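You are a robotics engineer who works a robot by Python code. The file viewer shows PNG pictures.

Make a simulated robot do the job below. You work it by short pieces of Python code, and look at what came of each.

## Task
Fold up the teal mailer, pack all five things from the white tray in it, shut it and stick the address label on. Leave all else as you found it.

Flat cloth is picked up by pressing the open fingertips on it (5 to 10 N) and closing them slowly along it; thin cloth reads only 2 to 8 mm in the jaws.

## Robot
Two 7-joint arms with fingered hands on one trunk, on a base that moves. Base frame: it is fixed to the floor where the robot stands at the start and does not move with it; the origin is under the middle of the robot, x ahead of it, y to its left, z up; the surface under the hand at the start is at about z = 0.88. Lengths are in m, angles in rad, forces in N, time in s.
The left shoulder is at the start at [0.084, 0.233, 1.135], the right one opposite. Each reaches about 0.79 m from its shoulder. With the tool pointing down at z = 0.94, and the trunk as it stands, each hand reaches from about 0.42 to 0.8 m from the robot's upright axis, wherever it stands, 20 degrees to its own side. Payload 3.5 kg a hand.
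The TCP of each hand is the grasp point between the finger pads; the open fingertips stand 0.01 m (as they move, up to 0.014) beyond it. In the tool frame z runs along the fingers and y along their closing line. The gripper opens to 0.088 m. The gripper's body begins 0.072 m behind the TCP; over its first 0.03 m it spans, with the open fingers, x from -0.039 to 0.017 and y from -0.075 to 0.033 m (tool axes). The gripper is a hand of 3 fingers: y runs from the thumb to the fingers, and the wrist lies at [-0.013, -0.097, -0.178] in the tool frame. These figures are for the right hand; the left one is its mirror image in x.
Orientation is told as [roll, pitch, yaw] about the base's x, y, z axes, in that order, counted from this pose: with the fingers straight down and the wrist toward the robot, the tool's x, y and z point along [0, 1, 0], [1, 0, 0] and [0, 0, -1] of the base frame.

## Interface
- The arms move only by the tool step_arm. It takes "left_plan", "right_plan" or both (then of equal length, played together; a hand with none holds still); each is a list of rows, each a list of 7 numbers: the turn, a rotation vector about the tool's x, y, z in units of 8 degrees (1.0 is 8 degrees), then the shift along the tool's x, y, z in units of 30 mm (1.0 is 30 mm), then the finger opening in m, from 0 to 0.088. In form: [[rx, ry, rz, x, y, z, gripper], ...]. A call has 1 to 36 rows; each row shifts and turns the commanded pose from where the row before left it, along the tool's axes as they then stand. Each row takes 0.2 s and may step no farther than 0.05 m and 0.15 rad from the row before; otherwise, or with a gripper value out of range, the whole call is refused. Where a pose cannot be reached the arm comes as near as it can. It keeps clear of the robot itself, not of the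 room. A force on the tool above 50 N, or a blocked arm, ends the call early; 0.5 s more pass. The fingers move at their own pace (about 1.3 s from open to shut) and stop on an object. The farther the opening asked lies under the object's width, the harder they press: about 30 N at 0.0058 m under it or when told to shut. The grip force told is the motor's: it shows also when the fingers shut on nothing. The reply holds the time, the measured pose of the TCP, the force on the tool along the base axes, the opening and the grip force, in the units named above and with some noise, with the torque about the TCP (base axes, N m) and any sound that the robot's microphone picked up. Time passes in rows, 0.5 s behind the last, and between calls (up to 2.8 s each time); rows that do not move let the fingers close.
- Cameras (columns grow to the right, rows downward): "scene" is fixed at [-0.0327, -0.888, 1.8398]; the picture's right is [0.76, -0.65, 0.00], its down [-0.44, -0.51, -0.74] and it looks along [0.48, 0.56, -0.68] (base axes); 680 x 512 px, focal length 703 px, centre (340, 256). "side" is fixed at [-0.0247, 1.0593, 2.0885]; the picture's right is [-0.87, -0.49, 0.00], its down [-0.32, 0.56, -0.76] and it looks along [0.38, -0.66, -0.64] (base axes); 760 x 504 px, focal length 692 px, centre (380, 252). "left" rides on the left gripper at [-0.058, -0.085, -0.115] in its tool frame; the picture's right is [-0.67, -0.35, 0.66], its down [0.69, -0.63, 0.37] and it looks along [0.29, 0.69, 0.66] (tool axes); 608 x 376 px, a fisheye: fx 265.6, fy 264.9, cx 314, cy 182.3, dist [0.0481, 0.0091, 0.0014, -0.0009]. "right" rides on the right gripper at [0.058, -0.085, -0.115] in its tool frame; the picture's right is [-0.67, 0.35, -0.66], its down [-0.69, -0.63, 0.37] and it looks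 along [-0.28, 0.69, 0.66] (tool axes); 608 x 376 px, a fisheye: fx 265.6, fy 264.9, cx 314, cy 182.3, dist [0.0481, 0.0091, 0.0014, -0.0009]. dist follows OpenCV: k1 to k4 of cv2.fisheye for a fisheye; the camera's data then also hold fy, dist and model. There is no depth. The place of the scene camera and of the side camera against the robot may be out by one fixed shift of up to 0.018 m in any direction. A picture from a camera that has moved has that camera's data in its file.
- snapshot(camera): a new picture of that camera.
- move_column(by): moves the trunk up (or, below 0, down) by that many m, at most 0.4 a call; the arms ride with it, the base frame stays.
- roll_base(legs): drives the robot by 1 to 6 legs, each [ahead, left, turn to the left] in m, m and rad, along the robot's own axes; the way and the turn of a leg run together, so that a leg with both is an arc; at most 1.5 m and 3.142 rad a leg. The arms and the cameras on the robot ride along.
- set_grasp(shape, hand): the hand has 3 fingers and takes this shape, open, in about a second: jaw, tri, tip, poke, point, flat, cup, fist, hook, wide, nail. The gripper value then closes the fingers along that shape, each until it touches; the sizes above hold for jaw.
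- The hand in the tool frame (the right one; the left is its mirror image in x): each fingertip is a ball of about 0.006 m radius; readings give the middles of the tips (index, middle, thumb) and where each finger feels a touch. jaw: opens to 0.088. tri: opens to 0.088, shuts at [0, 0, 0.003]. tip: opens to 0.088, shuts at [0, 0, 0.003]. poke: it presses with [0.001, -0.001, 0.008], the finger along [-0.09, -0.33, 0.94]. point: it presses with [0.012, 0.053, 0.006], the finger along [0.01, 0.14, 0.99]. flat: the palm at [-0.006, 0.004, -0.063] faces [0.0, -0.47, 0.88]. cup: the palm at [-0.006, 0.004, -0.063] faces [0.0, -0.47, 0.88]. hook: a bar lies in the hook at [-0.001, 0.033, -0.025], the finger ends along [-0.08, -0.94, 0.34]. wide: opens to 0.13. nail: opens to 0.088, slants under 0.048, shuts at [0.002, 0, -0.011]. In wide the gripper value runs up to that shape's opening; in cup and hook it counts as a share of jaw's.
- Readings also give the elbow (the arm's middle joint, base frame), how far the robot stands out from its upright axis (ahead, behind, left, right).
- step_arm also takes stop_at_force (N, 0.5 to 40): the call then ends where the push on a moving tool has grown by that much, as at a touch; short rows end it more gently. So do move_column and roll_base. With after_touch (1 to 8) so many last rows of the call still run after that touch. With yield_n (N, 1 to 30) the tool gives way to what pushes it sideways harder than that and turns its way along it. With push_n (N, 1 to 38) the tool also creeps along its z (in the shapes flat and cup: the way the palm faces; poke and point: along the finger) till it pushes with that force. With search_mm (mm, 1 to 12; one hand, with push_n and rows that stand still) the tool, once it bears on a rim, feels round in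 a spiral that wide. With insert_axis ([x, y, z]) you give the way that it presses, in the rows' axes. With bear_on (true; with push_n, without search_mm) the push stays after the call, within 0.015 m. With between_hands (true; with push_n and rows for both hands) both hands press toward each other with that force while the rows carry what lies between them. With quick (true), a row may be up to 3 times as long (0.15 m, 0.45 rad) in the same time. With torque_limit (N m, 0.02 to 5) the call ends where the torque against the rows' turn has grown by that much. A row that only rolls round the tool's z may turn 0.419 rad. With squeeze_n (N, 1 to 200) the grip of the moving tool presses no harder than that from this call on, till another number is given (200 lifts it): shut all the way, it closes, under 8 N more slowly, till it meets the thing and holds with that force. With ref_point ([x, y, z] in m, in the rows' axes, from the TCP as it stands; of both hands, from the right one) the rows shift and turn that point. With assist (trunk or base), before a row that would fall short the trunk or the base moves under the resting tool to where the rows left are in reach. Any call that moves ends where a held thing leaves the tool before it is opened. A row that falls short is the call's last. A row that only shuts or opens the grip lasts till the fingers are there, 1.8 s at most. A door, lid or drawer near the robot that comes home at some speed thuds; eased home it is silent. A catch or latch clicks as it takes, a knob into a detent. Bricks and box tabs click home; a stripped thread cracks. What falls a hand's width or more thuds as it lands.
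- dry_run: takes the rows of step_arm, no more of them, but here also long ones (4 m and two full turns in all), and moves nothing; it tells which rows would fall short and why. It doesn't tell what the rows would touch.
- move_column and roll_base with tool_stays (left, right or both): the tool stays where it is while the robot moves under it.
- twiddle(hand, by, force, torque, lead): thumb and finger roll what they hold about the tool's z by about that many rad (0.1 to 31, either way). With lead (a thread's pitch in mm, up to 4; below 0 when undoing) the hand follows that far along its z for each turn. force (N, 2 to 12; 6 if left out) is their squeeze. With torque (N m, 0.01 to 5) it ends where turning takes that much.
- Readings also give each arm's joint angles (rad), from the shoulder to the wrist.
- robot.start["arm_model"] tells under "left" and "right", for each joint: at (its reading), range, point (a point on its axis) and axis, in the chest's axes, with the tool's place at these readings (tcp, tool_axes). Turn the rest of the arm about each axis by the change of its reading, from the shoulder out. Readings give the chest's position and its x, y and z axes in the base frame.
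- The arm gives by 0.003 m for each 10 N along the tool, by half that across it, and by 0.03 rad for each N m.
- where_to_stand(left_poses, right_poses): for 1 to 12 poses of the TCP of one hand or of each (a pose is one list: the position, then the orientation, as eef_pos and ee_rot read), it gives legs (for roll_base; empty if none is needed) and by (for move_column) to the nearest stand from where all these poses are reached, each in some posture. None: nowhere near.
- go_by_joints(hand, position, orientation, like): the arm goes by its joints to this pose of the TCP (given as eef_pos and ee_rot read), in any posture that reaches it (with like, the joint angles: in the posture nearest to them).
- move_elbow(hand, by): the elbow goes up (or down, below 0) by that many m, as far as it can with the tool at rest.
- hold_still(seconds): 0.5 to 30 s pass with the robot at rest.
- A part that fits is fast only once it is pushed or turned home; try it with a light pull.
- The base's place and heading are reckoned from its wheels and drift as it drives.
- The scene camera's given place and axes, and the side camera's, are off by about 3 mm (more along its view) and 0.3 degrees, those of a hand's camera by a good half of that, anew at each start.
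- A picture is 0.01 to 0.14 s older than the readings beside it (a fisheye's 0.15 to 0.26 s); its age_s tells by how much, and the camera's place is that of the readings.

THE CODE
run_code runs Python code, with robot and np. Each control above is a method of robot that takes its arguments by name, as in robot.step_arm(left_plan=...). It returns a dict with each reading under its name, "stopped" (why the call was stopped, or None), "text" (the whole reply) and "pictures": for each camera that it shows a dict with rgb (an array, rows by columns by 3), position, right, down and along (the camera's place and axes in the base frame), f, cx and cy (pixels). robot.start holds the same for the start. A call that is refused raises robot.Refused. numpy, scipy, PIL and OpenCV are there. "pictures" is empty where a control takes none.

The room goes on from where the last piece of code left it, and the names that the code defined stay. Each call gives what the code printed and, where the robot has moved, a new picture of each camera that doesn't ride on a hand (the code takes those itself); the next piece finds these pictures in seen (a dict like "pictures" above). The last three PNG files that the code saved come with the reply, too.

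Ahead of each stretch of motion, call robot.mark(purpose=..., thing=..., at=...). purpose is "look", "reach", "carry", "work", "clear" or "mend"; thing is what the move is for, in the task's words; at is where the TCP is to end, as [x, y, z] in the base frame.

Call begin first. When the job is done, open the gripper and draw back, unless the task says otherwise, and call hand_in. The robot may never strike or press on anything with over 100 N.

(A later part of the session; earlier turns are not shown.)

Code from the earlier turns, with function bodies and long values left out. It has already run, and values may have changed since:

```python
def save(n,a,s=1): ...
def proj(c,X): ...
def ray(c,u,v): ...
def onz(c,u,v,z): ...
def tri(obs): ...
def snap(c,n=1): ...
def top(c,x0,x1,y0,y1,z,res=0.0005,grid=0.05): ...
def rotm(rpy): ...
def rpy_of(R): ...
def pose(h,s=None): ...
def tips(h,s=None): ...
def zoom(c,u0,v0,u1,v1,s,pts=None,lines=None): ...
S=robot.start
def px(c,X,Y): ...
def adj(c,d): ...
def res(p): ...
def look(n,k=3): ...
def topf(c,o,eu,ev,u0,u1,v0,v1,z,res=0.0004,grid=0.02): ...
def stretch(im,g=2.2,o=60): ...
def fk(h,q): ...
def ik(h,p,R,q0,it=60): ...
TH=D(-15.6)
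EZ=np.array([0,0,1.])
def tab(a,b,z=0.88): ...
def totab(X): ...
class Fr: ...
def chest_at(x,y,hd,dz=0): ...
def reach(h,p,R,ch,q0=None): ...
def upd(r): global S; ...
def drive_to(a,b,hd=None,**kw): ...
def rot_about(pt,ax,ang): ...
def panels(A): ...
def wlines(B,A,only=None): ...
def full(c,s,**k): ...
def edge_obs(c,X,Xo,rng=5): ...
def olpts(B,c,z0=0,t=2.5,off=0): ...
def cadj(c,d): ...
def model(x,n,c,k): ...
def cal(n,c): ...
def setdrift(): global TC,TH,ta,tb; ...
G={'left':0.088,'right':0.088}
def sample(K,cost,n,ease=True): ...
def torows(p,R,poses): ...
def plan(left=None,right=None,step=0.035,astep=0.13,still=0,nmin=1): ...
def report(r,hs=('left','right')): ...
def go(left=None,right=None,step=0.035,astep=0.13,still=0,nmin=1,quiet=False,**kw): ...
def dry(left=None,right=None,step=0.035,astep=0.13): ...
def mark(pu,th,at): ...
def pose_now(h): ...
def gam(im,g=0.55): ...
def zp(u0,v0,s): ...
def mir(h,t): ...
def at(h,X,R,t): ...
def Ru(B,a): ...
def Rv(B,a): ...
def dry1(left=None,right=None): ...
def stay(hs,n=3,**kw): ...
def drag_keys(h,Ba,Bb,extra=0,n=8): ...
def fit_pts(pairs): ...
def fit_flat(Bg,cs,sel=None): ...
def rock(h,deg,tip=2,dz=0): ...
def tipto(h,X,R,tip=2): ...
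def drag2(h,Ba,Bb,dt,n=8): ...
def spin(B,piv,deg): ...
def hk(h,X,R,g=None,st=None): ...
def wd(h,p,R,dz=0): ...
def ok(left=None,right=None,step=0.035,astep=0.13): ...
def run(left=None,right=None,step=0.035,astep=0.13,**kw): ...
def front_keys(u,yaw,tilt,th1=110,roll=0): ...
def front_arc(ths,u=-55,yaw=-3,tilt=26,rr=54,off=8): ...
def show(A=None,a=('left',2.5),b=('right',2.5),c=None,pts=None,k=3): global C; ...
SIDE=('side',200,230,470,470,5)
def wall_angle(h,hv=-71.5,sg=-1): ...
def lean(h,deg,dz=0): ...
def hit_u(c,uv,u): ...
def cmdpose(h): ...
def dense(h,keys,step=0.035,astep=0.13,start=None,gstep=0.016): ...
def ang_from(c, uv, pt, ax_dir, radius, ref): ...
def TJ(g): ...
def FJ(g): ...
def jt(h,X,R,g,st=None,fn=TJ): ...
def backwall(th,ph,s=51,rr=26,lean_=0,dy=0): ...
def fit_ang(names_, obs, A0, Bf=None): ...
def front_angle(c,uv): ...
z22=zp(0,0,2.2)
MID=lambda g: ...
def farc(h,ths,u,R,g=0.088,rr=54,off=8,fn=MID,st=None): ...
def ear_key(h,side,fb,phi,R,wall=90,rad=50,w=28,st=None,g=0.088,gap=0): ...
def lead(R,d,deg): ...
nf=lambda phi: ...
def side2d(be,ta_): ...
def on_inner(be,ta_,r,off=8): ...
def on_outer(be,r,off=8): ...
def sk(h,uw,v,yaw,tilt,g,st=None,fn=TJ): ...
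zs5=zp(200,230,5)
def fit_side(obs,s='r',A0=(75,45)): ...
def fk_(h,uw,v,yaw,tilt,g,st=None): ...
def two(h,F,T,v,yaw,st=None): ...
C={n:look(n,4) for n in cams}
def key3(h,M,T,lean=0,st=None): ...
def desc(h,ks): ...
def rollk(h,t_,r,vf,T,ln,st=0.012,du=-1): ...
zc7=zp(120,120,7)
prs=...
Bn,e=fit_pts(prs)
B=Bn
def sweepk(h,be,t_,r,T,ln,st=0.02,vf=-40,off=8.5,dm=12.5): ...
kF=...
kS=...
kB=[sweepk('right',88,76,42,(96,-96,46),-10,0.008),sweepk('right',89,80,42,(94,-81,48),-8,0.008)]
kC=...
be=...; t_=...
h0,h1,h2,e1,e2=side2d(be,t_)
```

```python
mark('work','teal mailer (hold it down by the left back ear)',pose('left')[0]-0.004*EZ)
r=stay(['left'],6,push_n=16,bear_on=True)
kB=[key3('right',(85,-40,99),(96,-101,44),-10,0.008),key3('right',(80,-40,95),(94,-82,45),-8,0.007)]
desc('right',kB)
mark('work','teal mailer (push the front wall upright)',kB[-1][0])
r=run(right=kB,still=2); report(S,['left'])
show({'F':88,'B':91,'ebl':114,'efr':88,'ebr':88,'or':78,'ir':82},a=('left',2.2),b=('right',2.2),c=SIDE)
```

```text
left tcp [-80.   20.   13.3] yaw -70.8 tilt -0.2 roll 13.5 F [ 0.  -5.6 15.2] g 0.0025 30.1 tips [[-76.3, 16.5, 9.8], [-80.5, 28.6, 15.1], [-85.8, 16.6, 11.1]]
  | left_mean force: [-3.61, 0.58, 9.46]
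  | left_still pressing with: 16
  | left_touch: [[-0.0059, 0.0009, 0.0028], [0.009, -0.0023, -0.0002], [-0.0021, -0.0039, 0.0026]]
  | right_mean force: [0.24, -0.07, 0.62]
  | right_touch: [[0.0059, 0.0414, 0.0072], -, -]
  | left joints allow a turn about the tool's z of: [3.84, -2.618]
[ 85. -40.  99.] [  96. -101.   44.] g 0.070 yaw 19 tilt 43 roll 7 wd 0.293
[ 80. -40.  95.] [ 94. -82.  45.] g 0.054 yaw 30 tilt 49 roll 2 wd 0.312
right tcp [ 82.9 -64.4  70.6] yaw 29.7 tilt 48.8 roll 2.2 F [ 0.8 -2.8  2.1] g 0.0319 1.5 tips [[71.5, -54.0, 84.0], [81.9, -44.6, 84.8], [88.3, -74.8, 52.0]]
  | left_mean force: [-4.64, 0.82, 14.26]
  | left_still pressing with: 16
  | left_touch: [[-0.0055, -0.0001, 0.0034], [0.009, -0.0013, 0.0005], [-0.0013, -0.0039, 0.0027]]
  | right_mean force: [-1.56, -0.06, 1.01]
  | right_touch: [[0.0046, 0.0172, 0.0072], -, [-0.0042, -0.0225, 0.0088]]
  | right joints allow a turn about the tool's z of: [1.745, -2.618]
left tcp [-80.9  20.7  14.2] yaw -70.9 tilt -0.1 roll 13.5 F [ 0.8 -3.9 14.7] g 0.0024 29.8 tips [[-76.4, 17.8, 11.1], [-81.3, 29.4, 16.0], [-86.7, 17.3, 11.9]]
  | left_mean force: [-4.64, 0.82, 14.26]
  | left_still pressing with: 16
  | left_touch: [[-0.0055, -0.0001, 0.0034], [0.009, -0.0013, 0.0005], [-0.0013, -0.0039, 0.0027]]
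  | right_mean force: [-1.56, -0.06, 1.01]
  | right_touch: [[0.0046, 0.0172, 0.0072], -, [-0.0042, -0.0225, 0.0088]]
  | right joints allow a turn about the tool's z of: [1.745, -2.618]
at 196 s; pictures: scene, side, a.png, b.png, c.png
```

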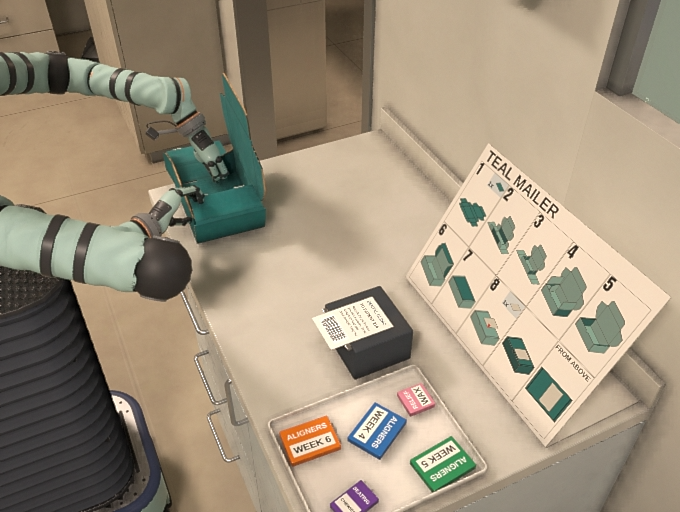

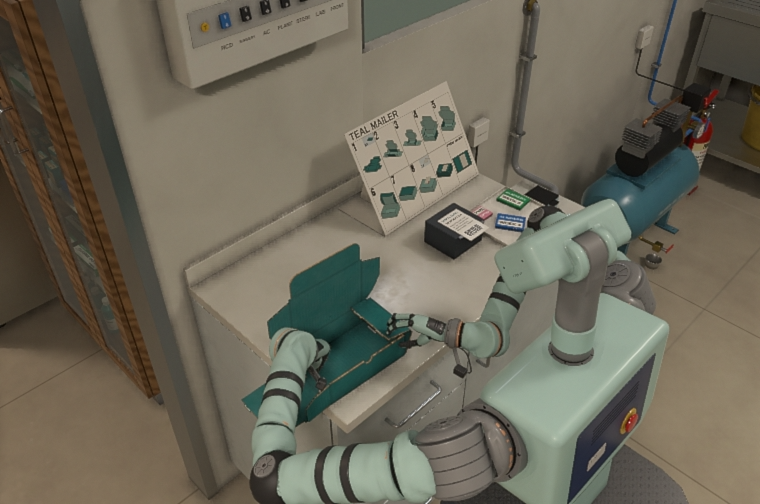

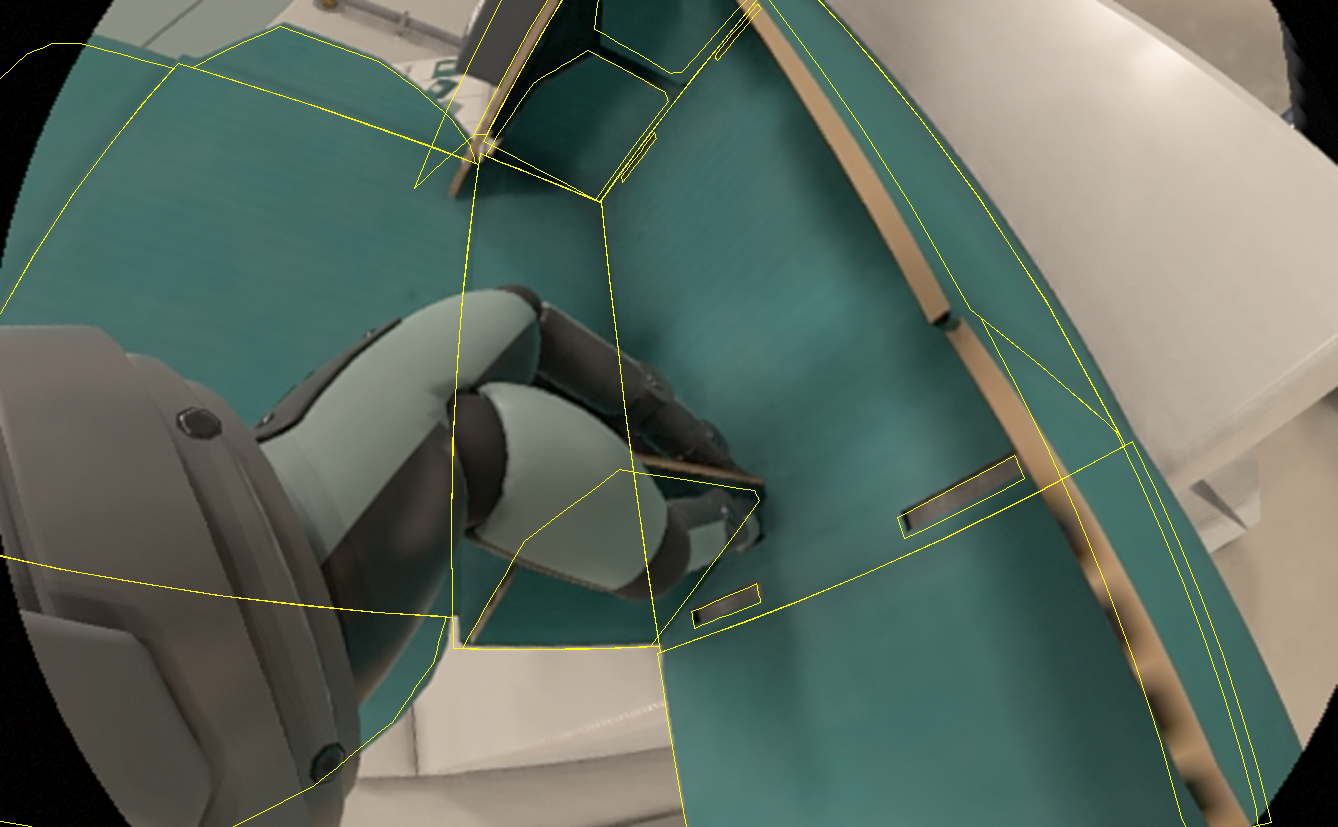

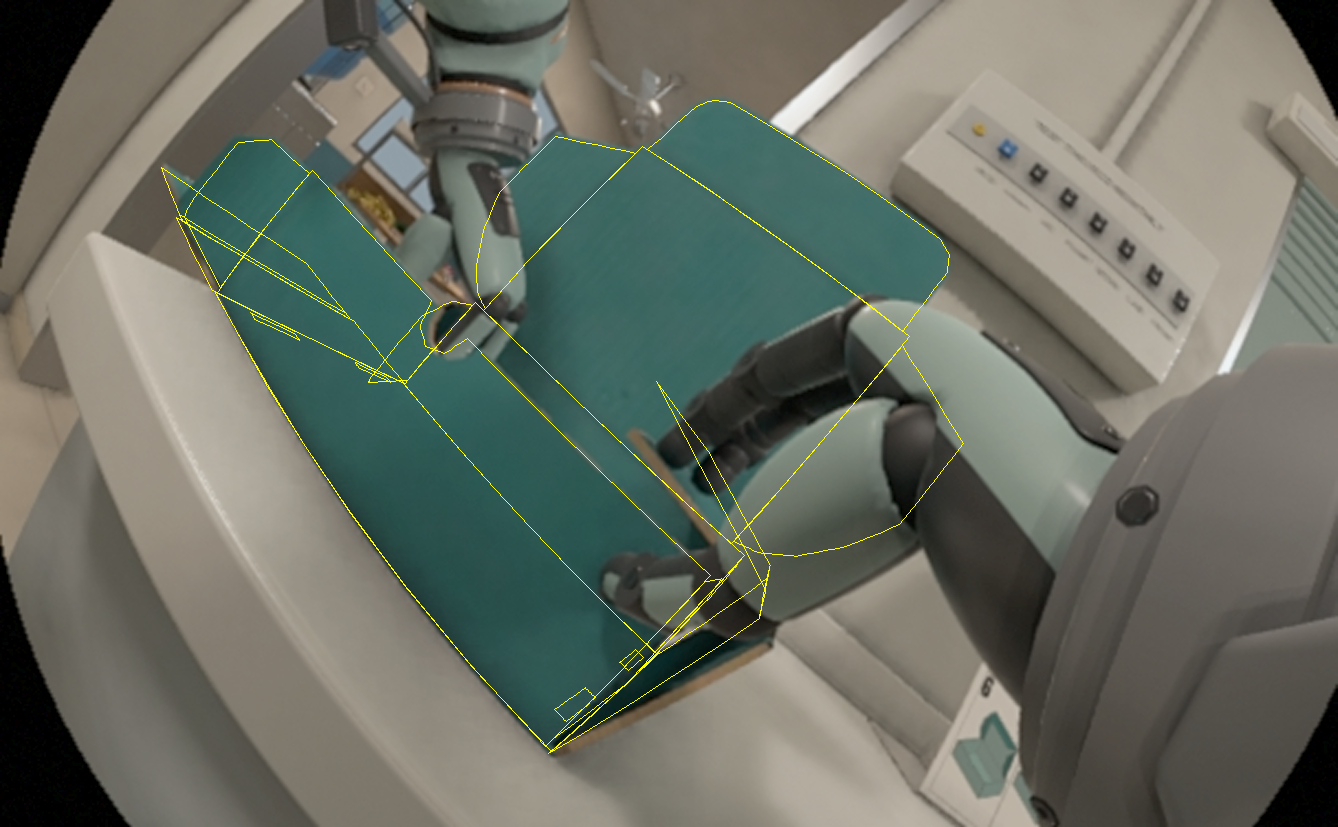

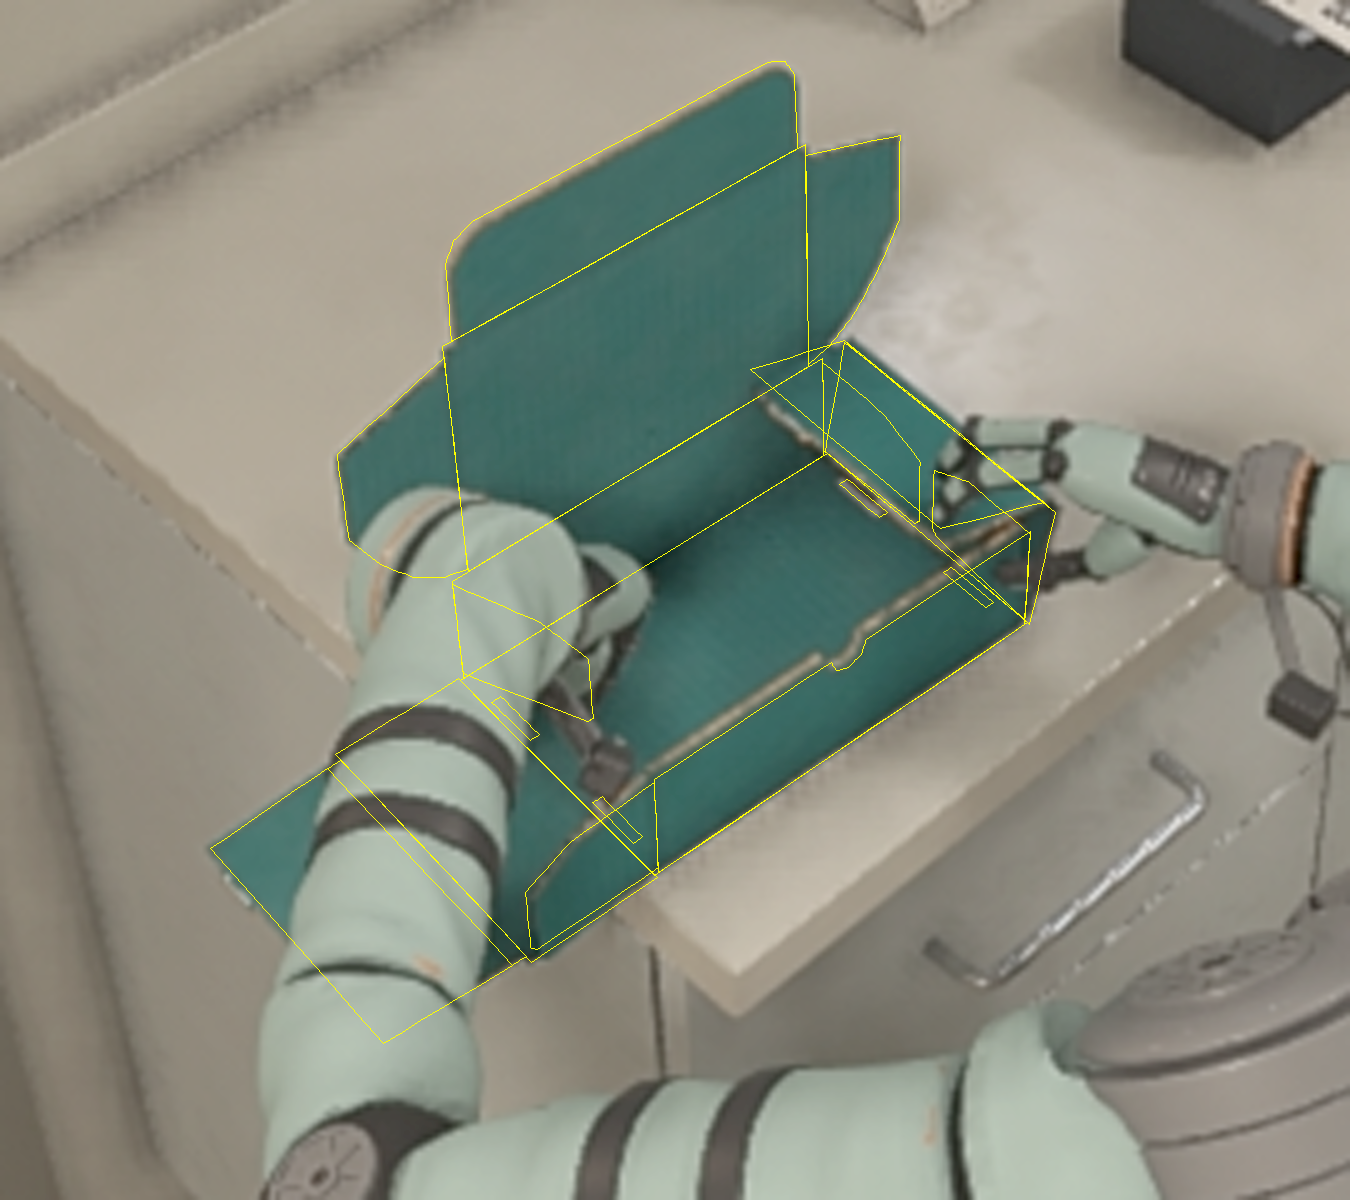

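```python
def keyL(h,Muw,T,g,lean=0,st=None):
    """as key3 with a fixed opening g: the fingers' v follows from it"""
    L2=(g*1000+12)**2+81; dv=np.sqrt(L2-(Muw[0]-T[0])**2-(Muw[1]-T[2])**2)
    k=key3(h,(Muw[0],T[1]+dv,Muw[1]),T,lean); k=(k[0],k[1],g)
    return k if st is None else k+(st,)
GR=0.058
ks=[keyL('right',(76,85),(90,-81,46),GR,-5,0.006),keyL('right',(64,82),(90,-81,45),GR,-2,0.008)]
desc('right',ks)
G['right']=GR
mark('work','teal mailer (roll the right inner wall over)',ks[-1][0])
r=run(right=ks,still=2,astep=0.09); report(S,['left'])
show({'F':88,'B':91,'ebl':114,'efr':88,'ebr':88,'or':86,'ir':94},a=('left',2.2),b=('right',2.2),c=SIDE)
```

```text
[ 76. -24.  85.] [ 90. -81.  46.] g 0.058 yaw 23 tilt 34 roll 1 wd 0.305
[ 64. -27.  82.] [ 90. -81.  45.] g 0.058 yaw 34 tilt 32 roll -2 wd 0.307
right tcp [ 72.9 -57.5  66.6] yaw 34.3 tilt 31.9 roll -2.8 F [ 0.2 -0.2  0.6] g 0.0439 1.1 tips [[55.8, -38.9, 78.6], [66.8, -32.0, 79.5], [86.3, -77.1, 49.2]]
  | left_mean force: [-2.19, 0.45, 16.79]
  | left_still pressing with: 16
  | left_touch: [[-0.0063, 0.0008, 0.0045], [0.0089, -0.0023, -0.0002], [-0.0022, -0.0041, 0.0017]]
  | right_mean force: [-1.44, -0.18, 0.7]
  | right_touch: [[0.005, 0.0249, 0.0079], [-0.0063, 0.0272, 0.0105], [-0.0036, -0.0249, 0.0053]]
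  | right joints allow a turn about the tool's z of: [1.745, -4.189]
left tcp [-80.9  20.7  14.1] yaw -70.9 tilt -0.1 roll 13.5 F [ 0.7 -2.5 15.8] g 0.0024 29.8 tips [[-78.3, 17.2, 10.8], [-81.3, 29.4, 15.9], [-86.7, 17.3, 11.8]]
  | left_mean force: [-2.19, 0.45, 16.79]
  | left_still pressing with: 16
  | left_touch: [[-0.0063, 0.0008, 0.0045], [0.0089, -0.0023, -0.0002], [-0.0022, -0.0041, 0.0017]]
  | right_mean force: [-1.44, -0.18, 0.7]
  | right_touch: [[0.005, 0.0249, 0.0079], [-0.0063, 0.0272, 0.0105], [-0.0036, -0.0249, 0.0053]]
  | right joints allow a turn about the tool's z of: [1.745, -4.189]
at 198 s; pictures: scene, side, a.png, b.png, c.png
```

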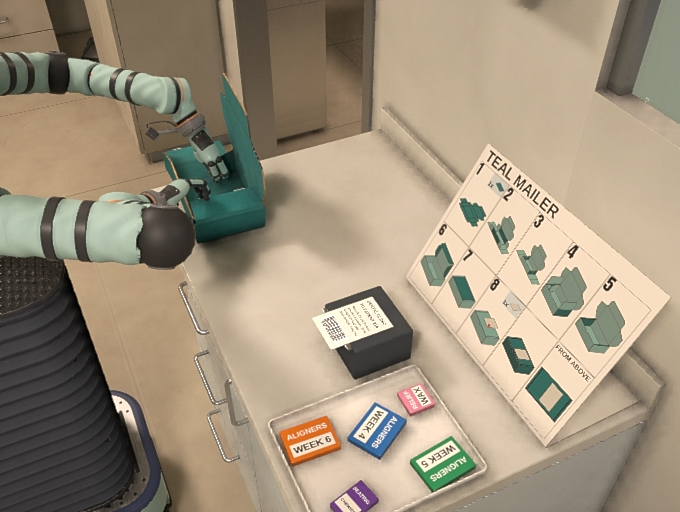

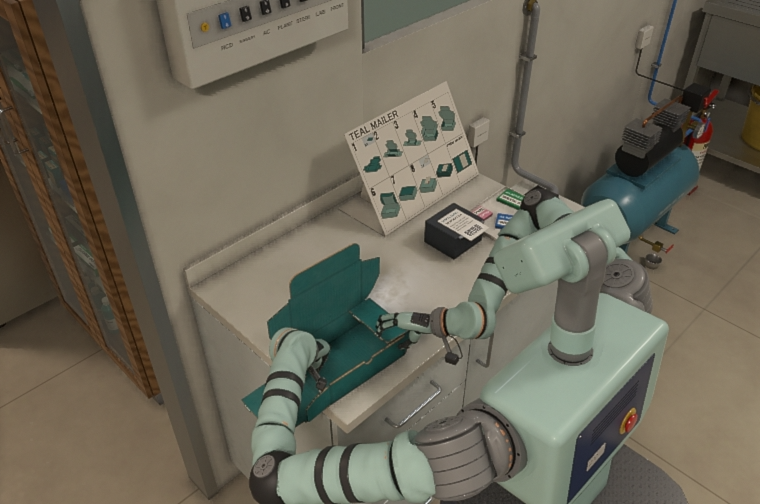

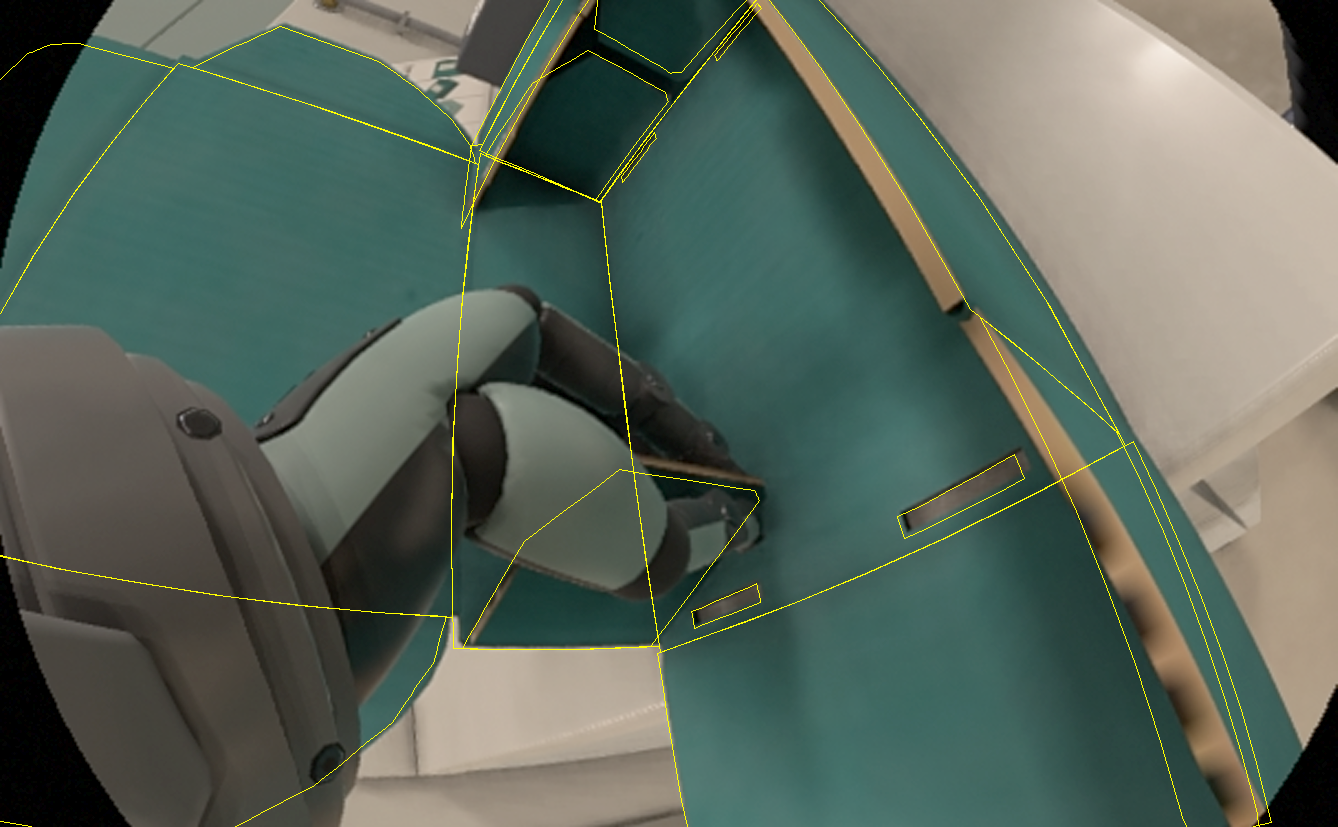

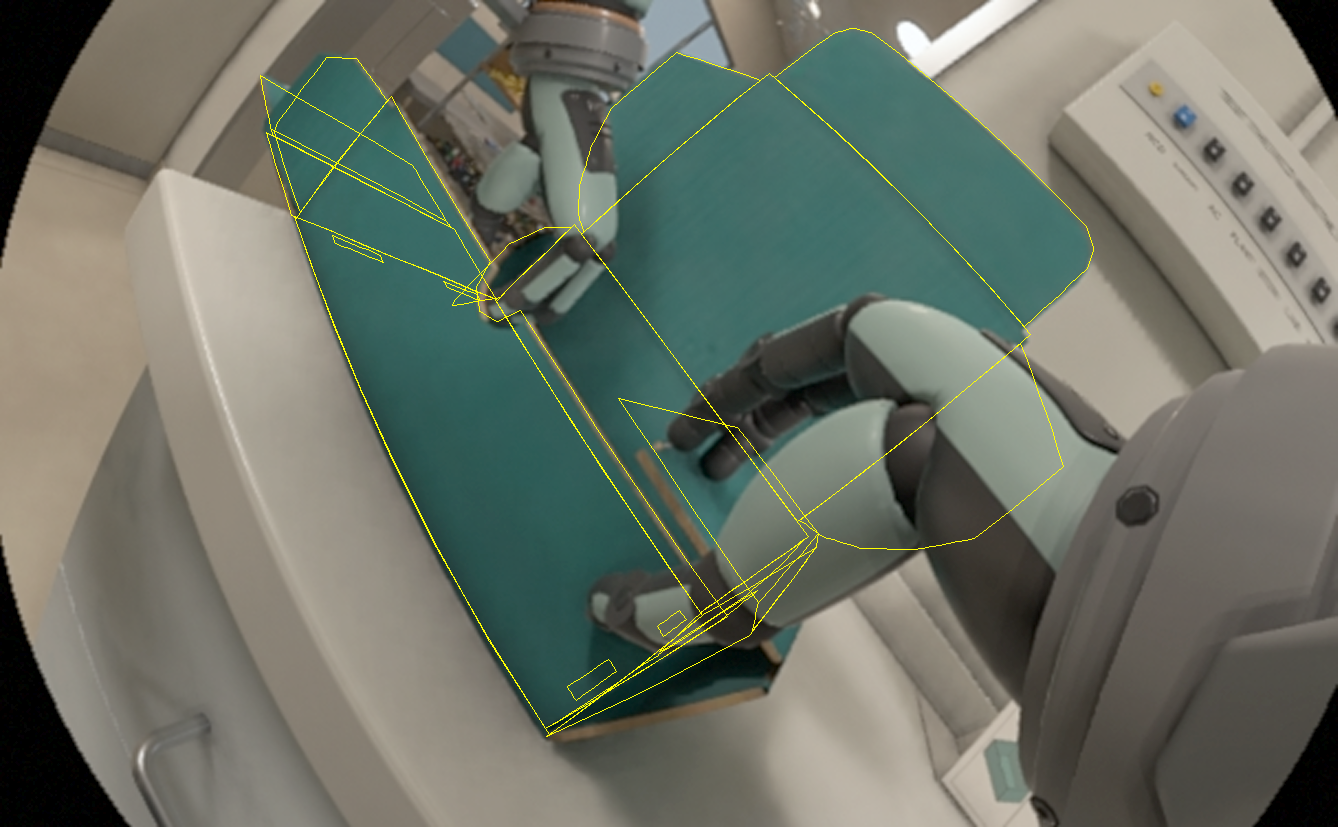

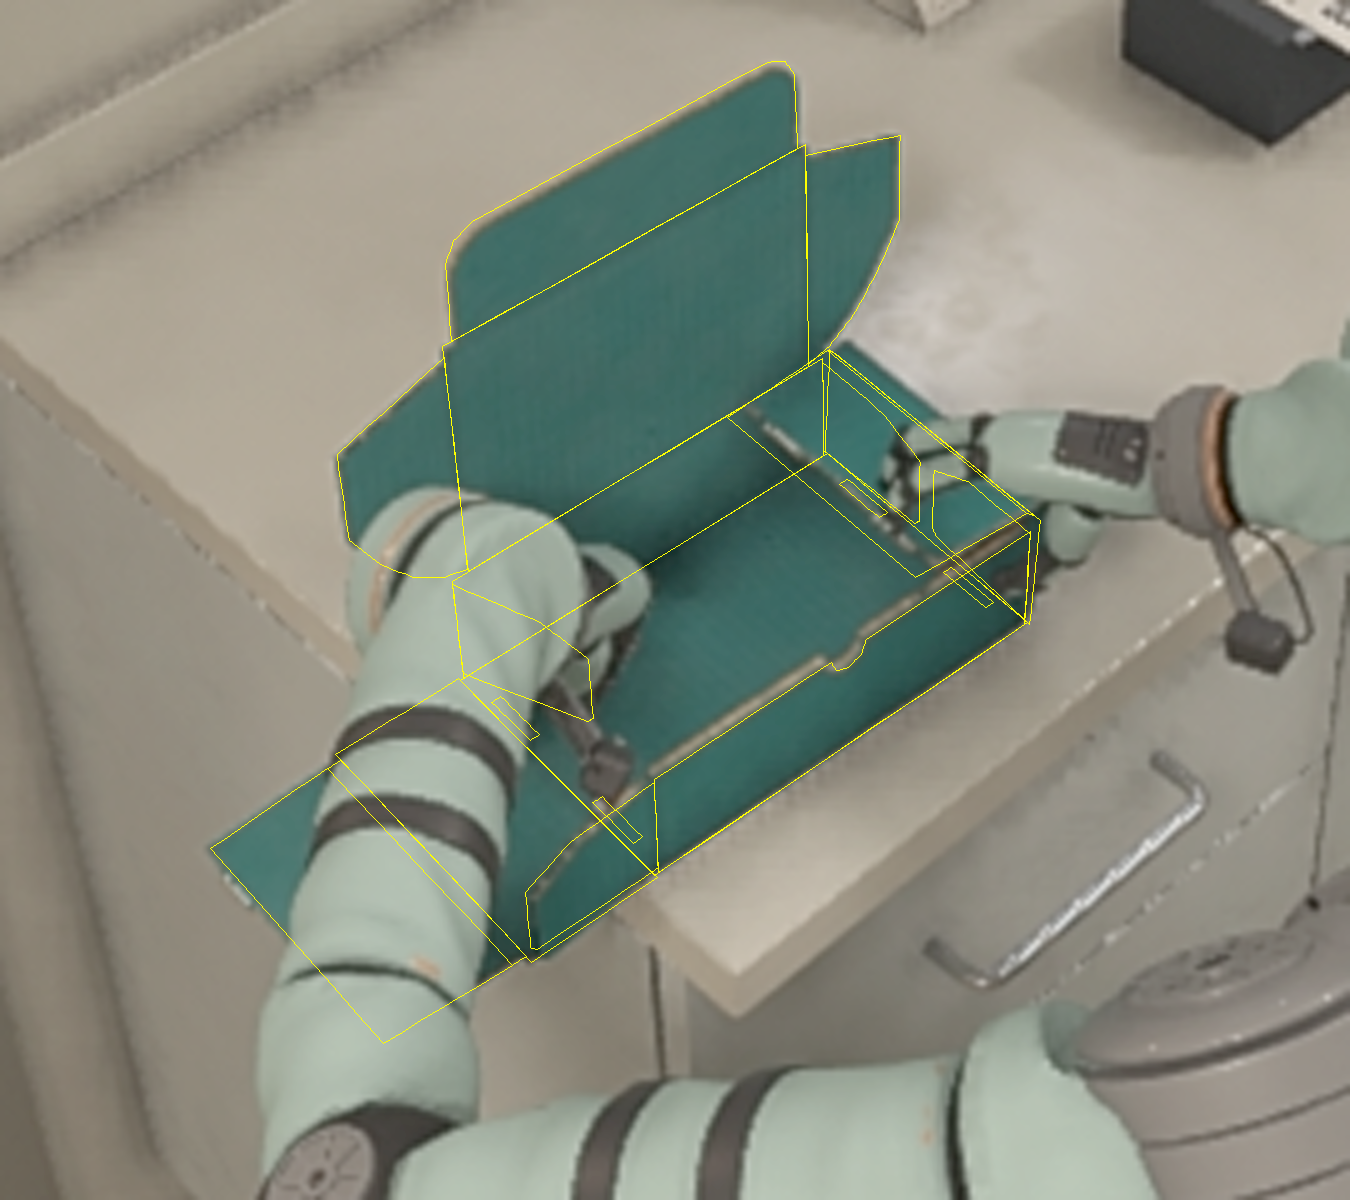

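```python
p,R=pose('right'); tgt=p+0.002*B.u-0.017*EZ
mark('work','teal mailer (press the right inner wall onto the ears)',tgt)
r=run(right=[(tgt,R,GR,0.0035)],stop_at_force=4); report(S,['left'])
show({'F':88,'B':91,'ebl':114,'efr':88,'ebr':88,'or':73,'ir':120},a=('left',2.2),b=('right',2.2),c=SIDE)
```

```text
STOPPED: stopped in row 6 (right hand): the force on the tool changed by as much as was asked; the commanded pose now lies on the row's line, as far along as the tool got
right tcp [ 75.8 -56.3  54.2] yaw 34.3 tilt 31.9 roll -2.8 F [-0.7 -1.5  1.4] g 0.0451 0.9 tips [[58.6, -37.7, 66.2], [69.6, -30.8, 67.1], [89.5, -77.0, 36.5]]
  | left_still pressing with: 16
  | left_touch: [[-0.0058, 0.0008, 0.0045], [0.0097, -0.0016, -0.0002], [-0.0009, -0.0042, 0.0017]]
  | right_touch: [-, [-0.0131, 0.0267, 0.01], [-0.003, -0.0256, 0.0052]]
  | right joints allow a turn about the tool's z of: [1.745, -4.189]
  | stopped in row 6 (right hand): the force on the tool changed by as much as was asked; the commanded pose now lies on the row's line, as far along as the tool got
STOPPED: stopped in row 6 (right hand): the force on the tool changed by as much as was asked; the commanded pose now lies on the row's line, as far along as the tool got
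left tcp [-80.8  20.8  14.1] yaw -70.9 tilt -0.1 roll 13.5 F [-0.7 -2.6 16.1] g 0.0024 29.8 tips [[-78.2, 17.3, 10.8], [-81.6, 30.5, 17.0], [-87.5, 17.1, 13.4]]
  | left_still pressing with: 16
  | left_touch: [[-0.0058, 0.0008, 0.0045], [0.0097, -0.0016, -0.0002], [-0.0009, -0.0042, 0.0017]]
  | right_touch: [-, [-0.0131, 0.0267, 0.01], [-0.003, -0.0256, 0.0052]]
  | right joints allow a turn about the tool's z of: [1.745, -4.189]
  | stopped in row 6 (right hand): the force on the tool changed by as much as was asked; the commanded pose now lies on the row's line, as far along as the tool got
at 200 s; pictures: scene, side, a.png, b.png, c.png
```

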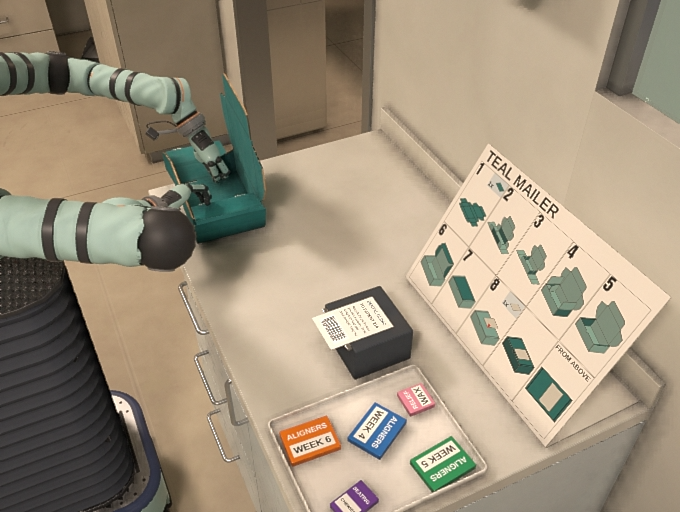

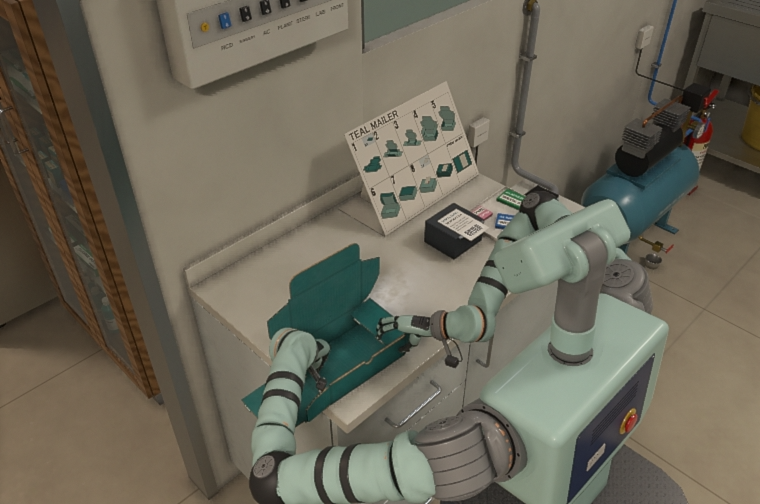

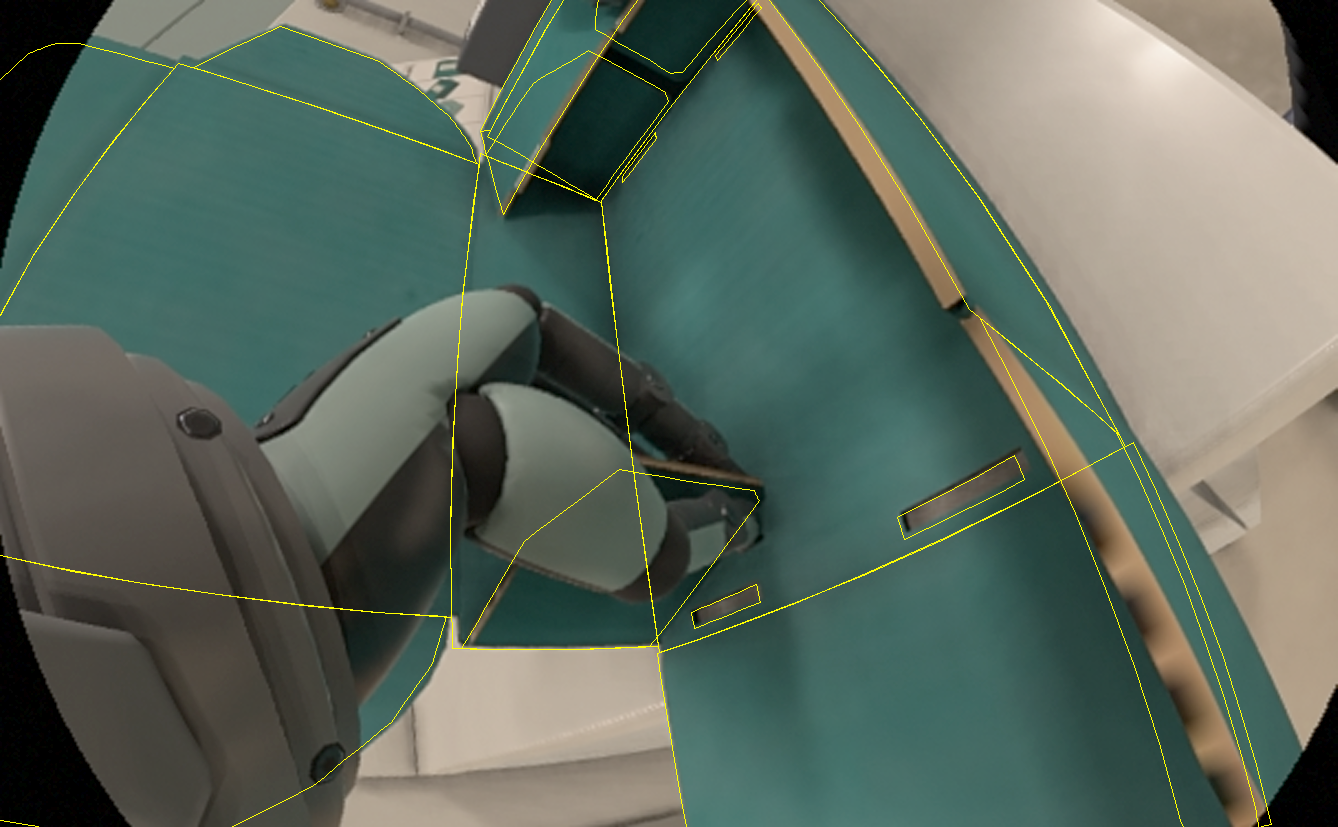

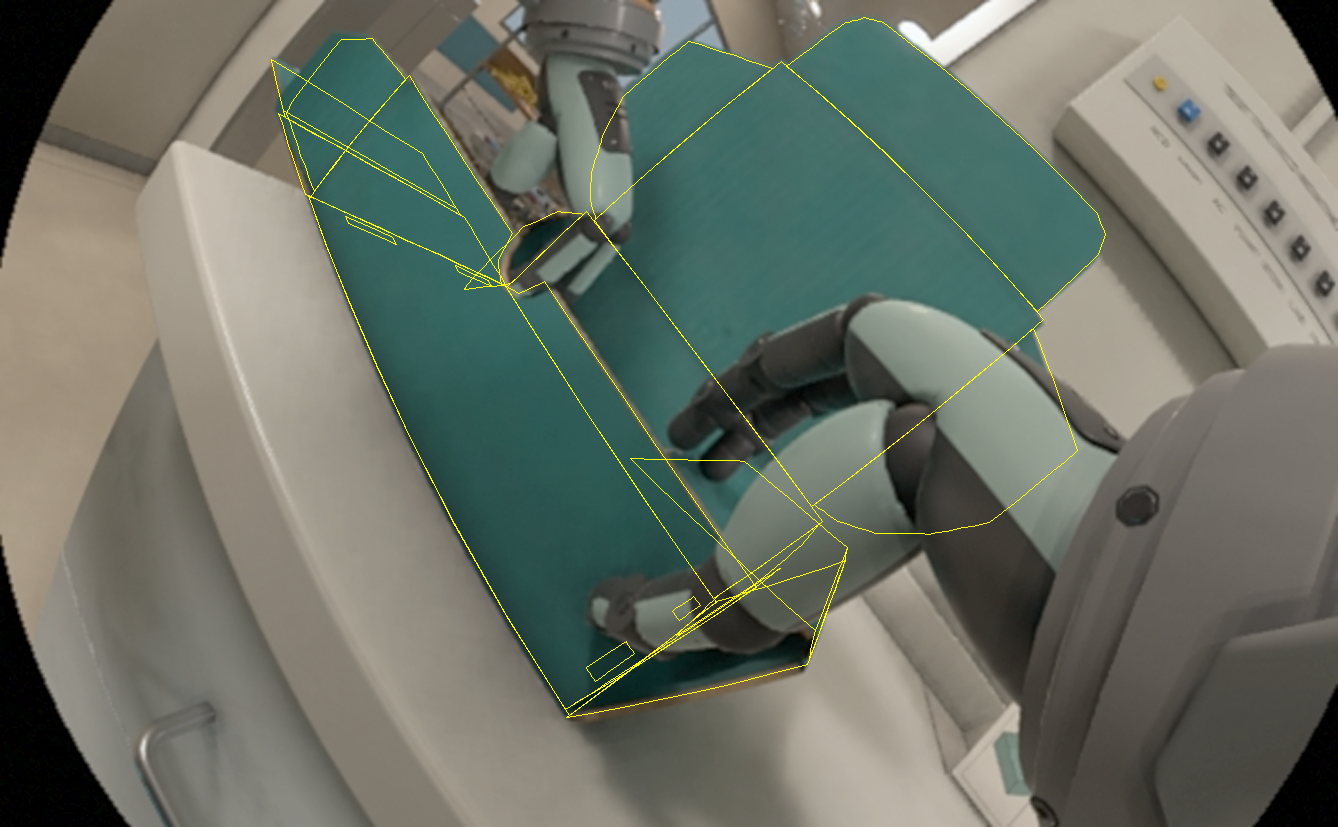

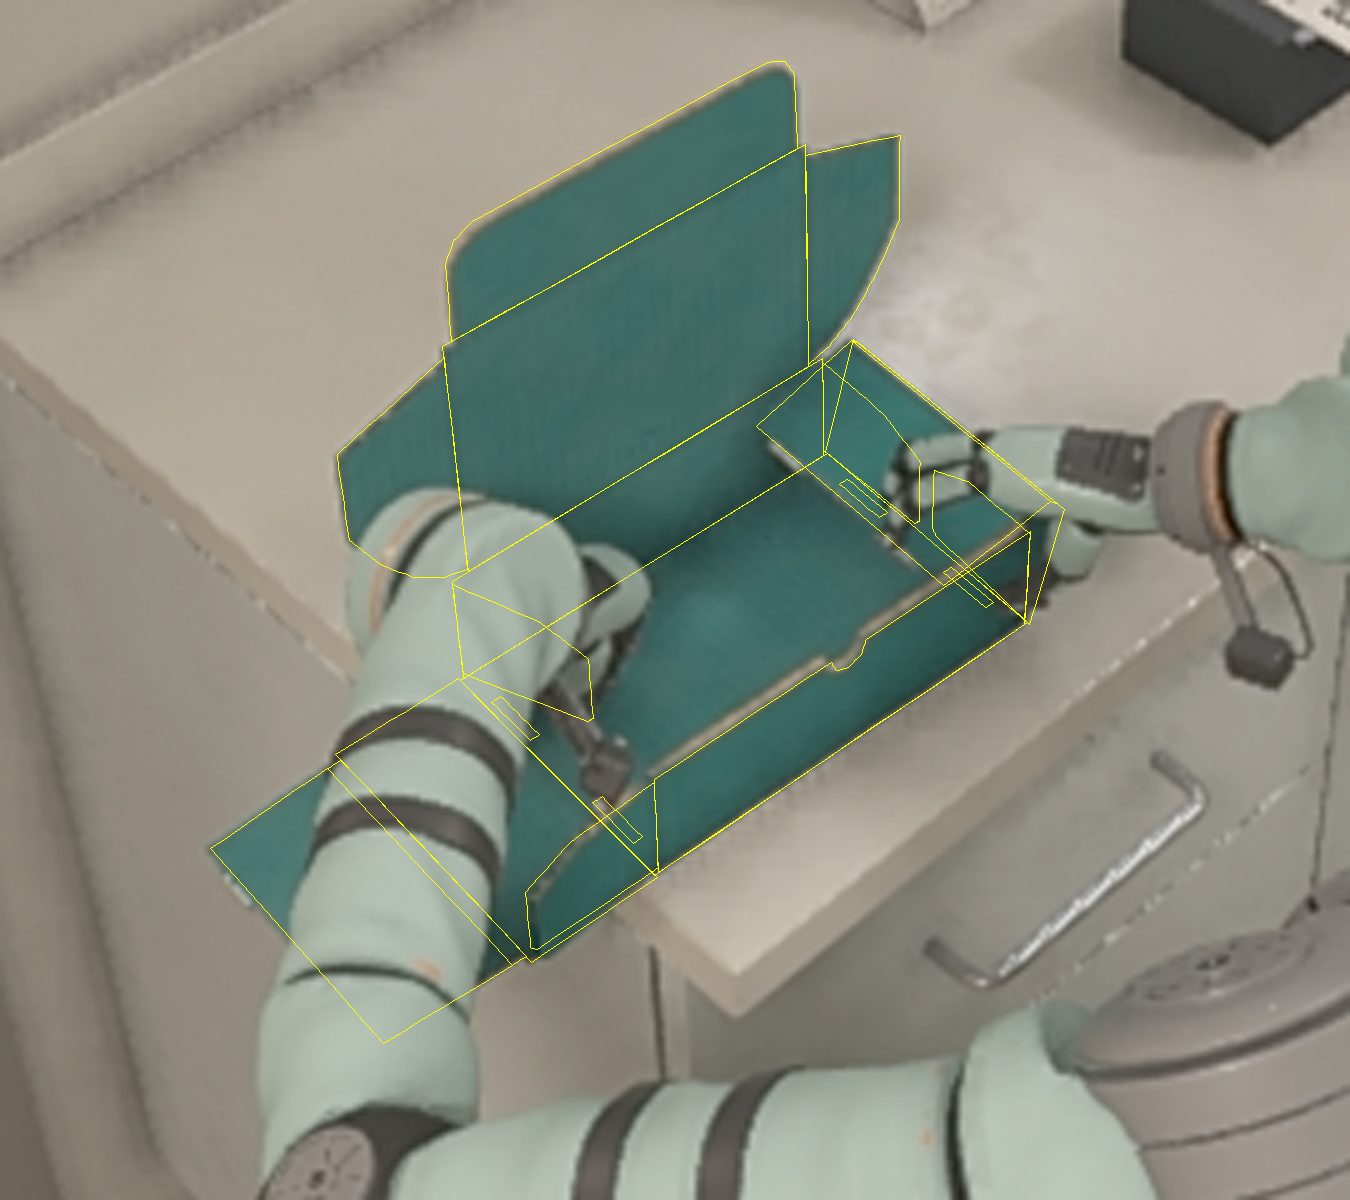

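```python
import inspect
show(None,a=('left',2.2),b=('right',2.2),c=SIDE)
for h in ('left','right'):
    print(h, np.round(B.inv(pose(h)[0]),1), [np.round(B.inv(t),1) for t in tips(h)])
```

```text
left [-80.8  20.8  14.1] [array([-78.2,  17.3,  10.8]), array([-81.6,  30.5,  17. ]), array([-87.5,  17.1,  13.4])]
right [ 75.8 -56.3  54.2] [array([ 58.6, -37.7,  66.2]), array([ 69.6, -30.8,  67.1]), array([ 89.5, -77. ,  36.5])]
at 200 s; pictures: a.png, b.png, c.png
```

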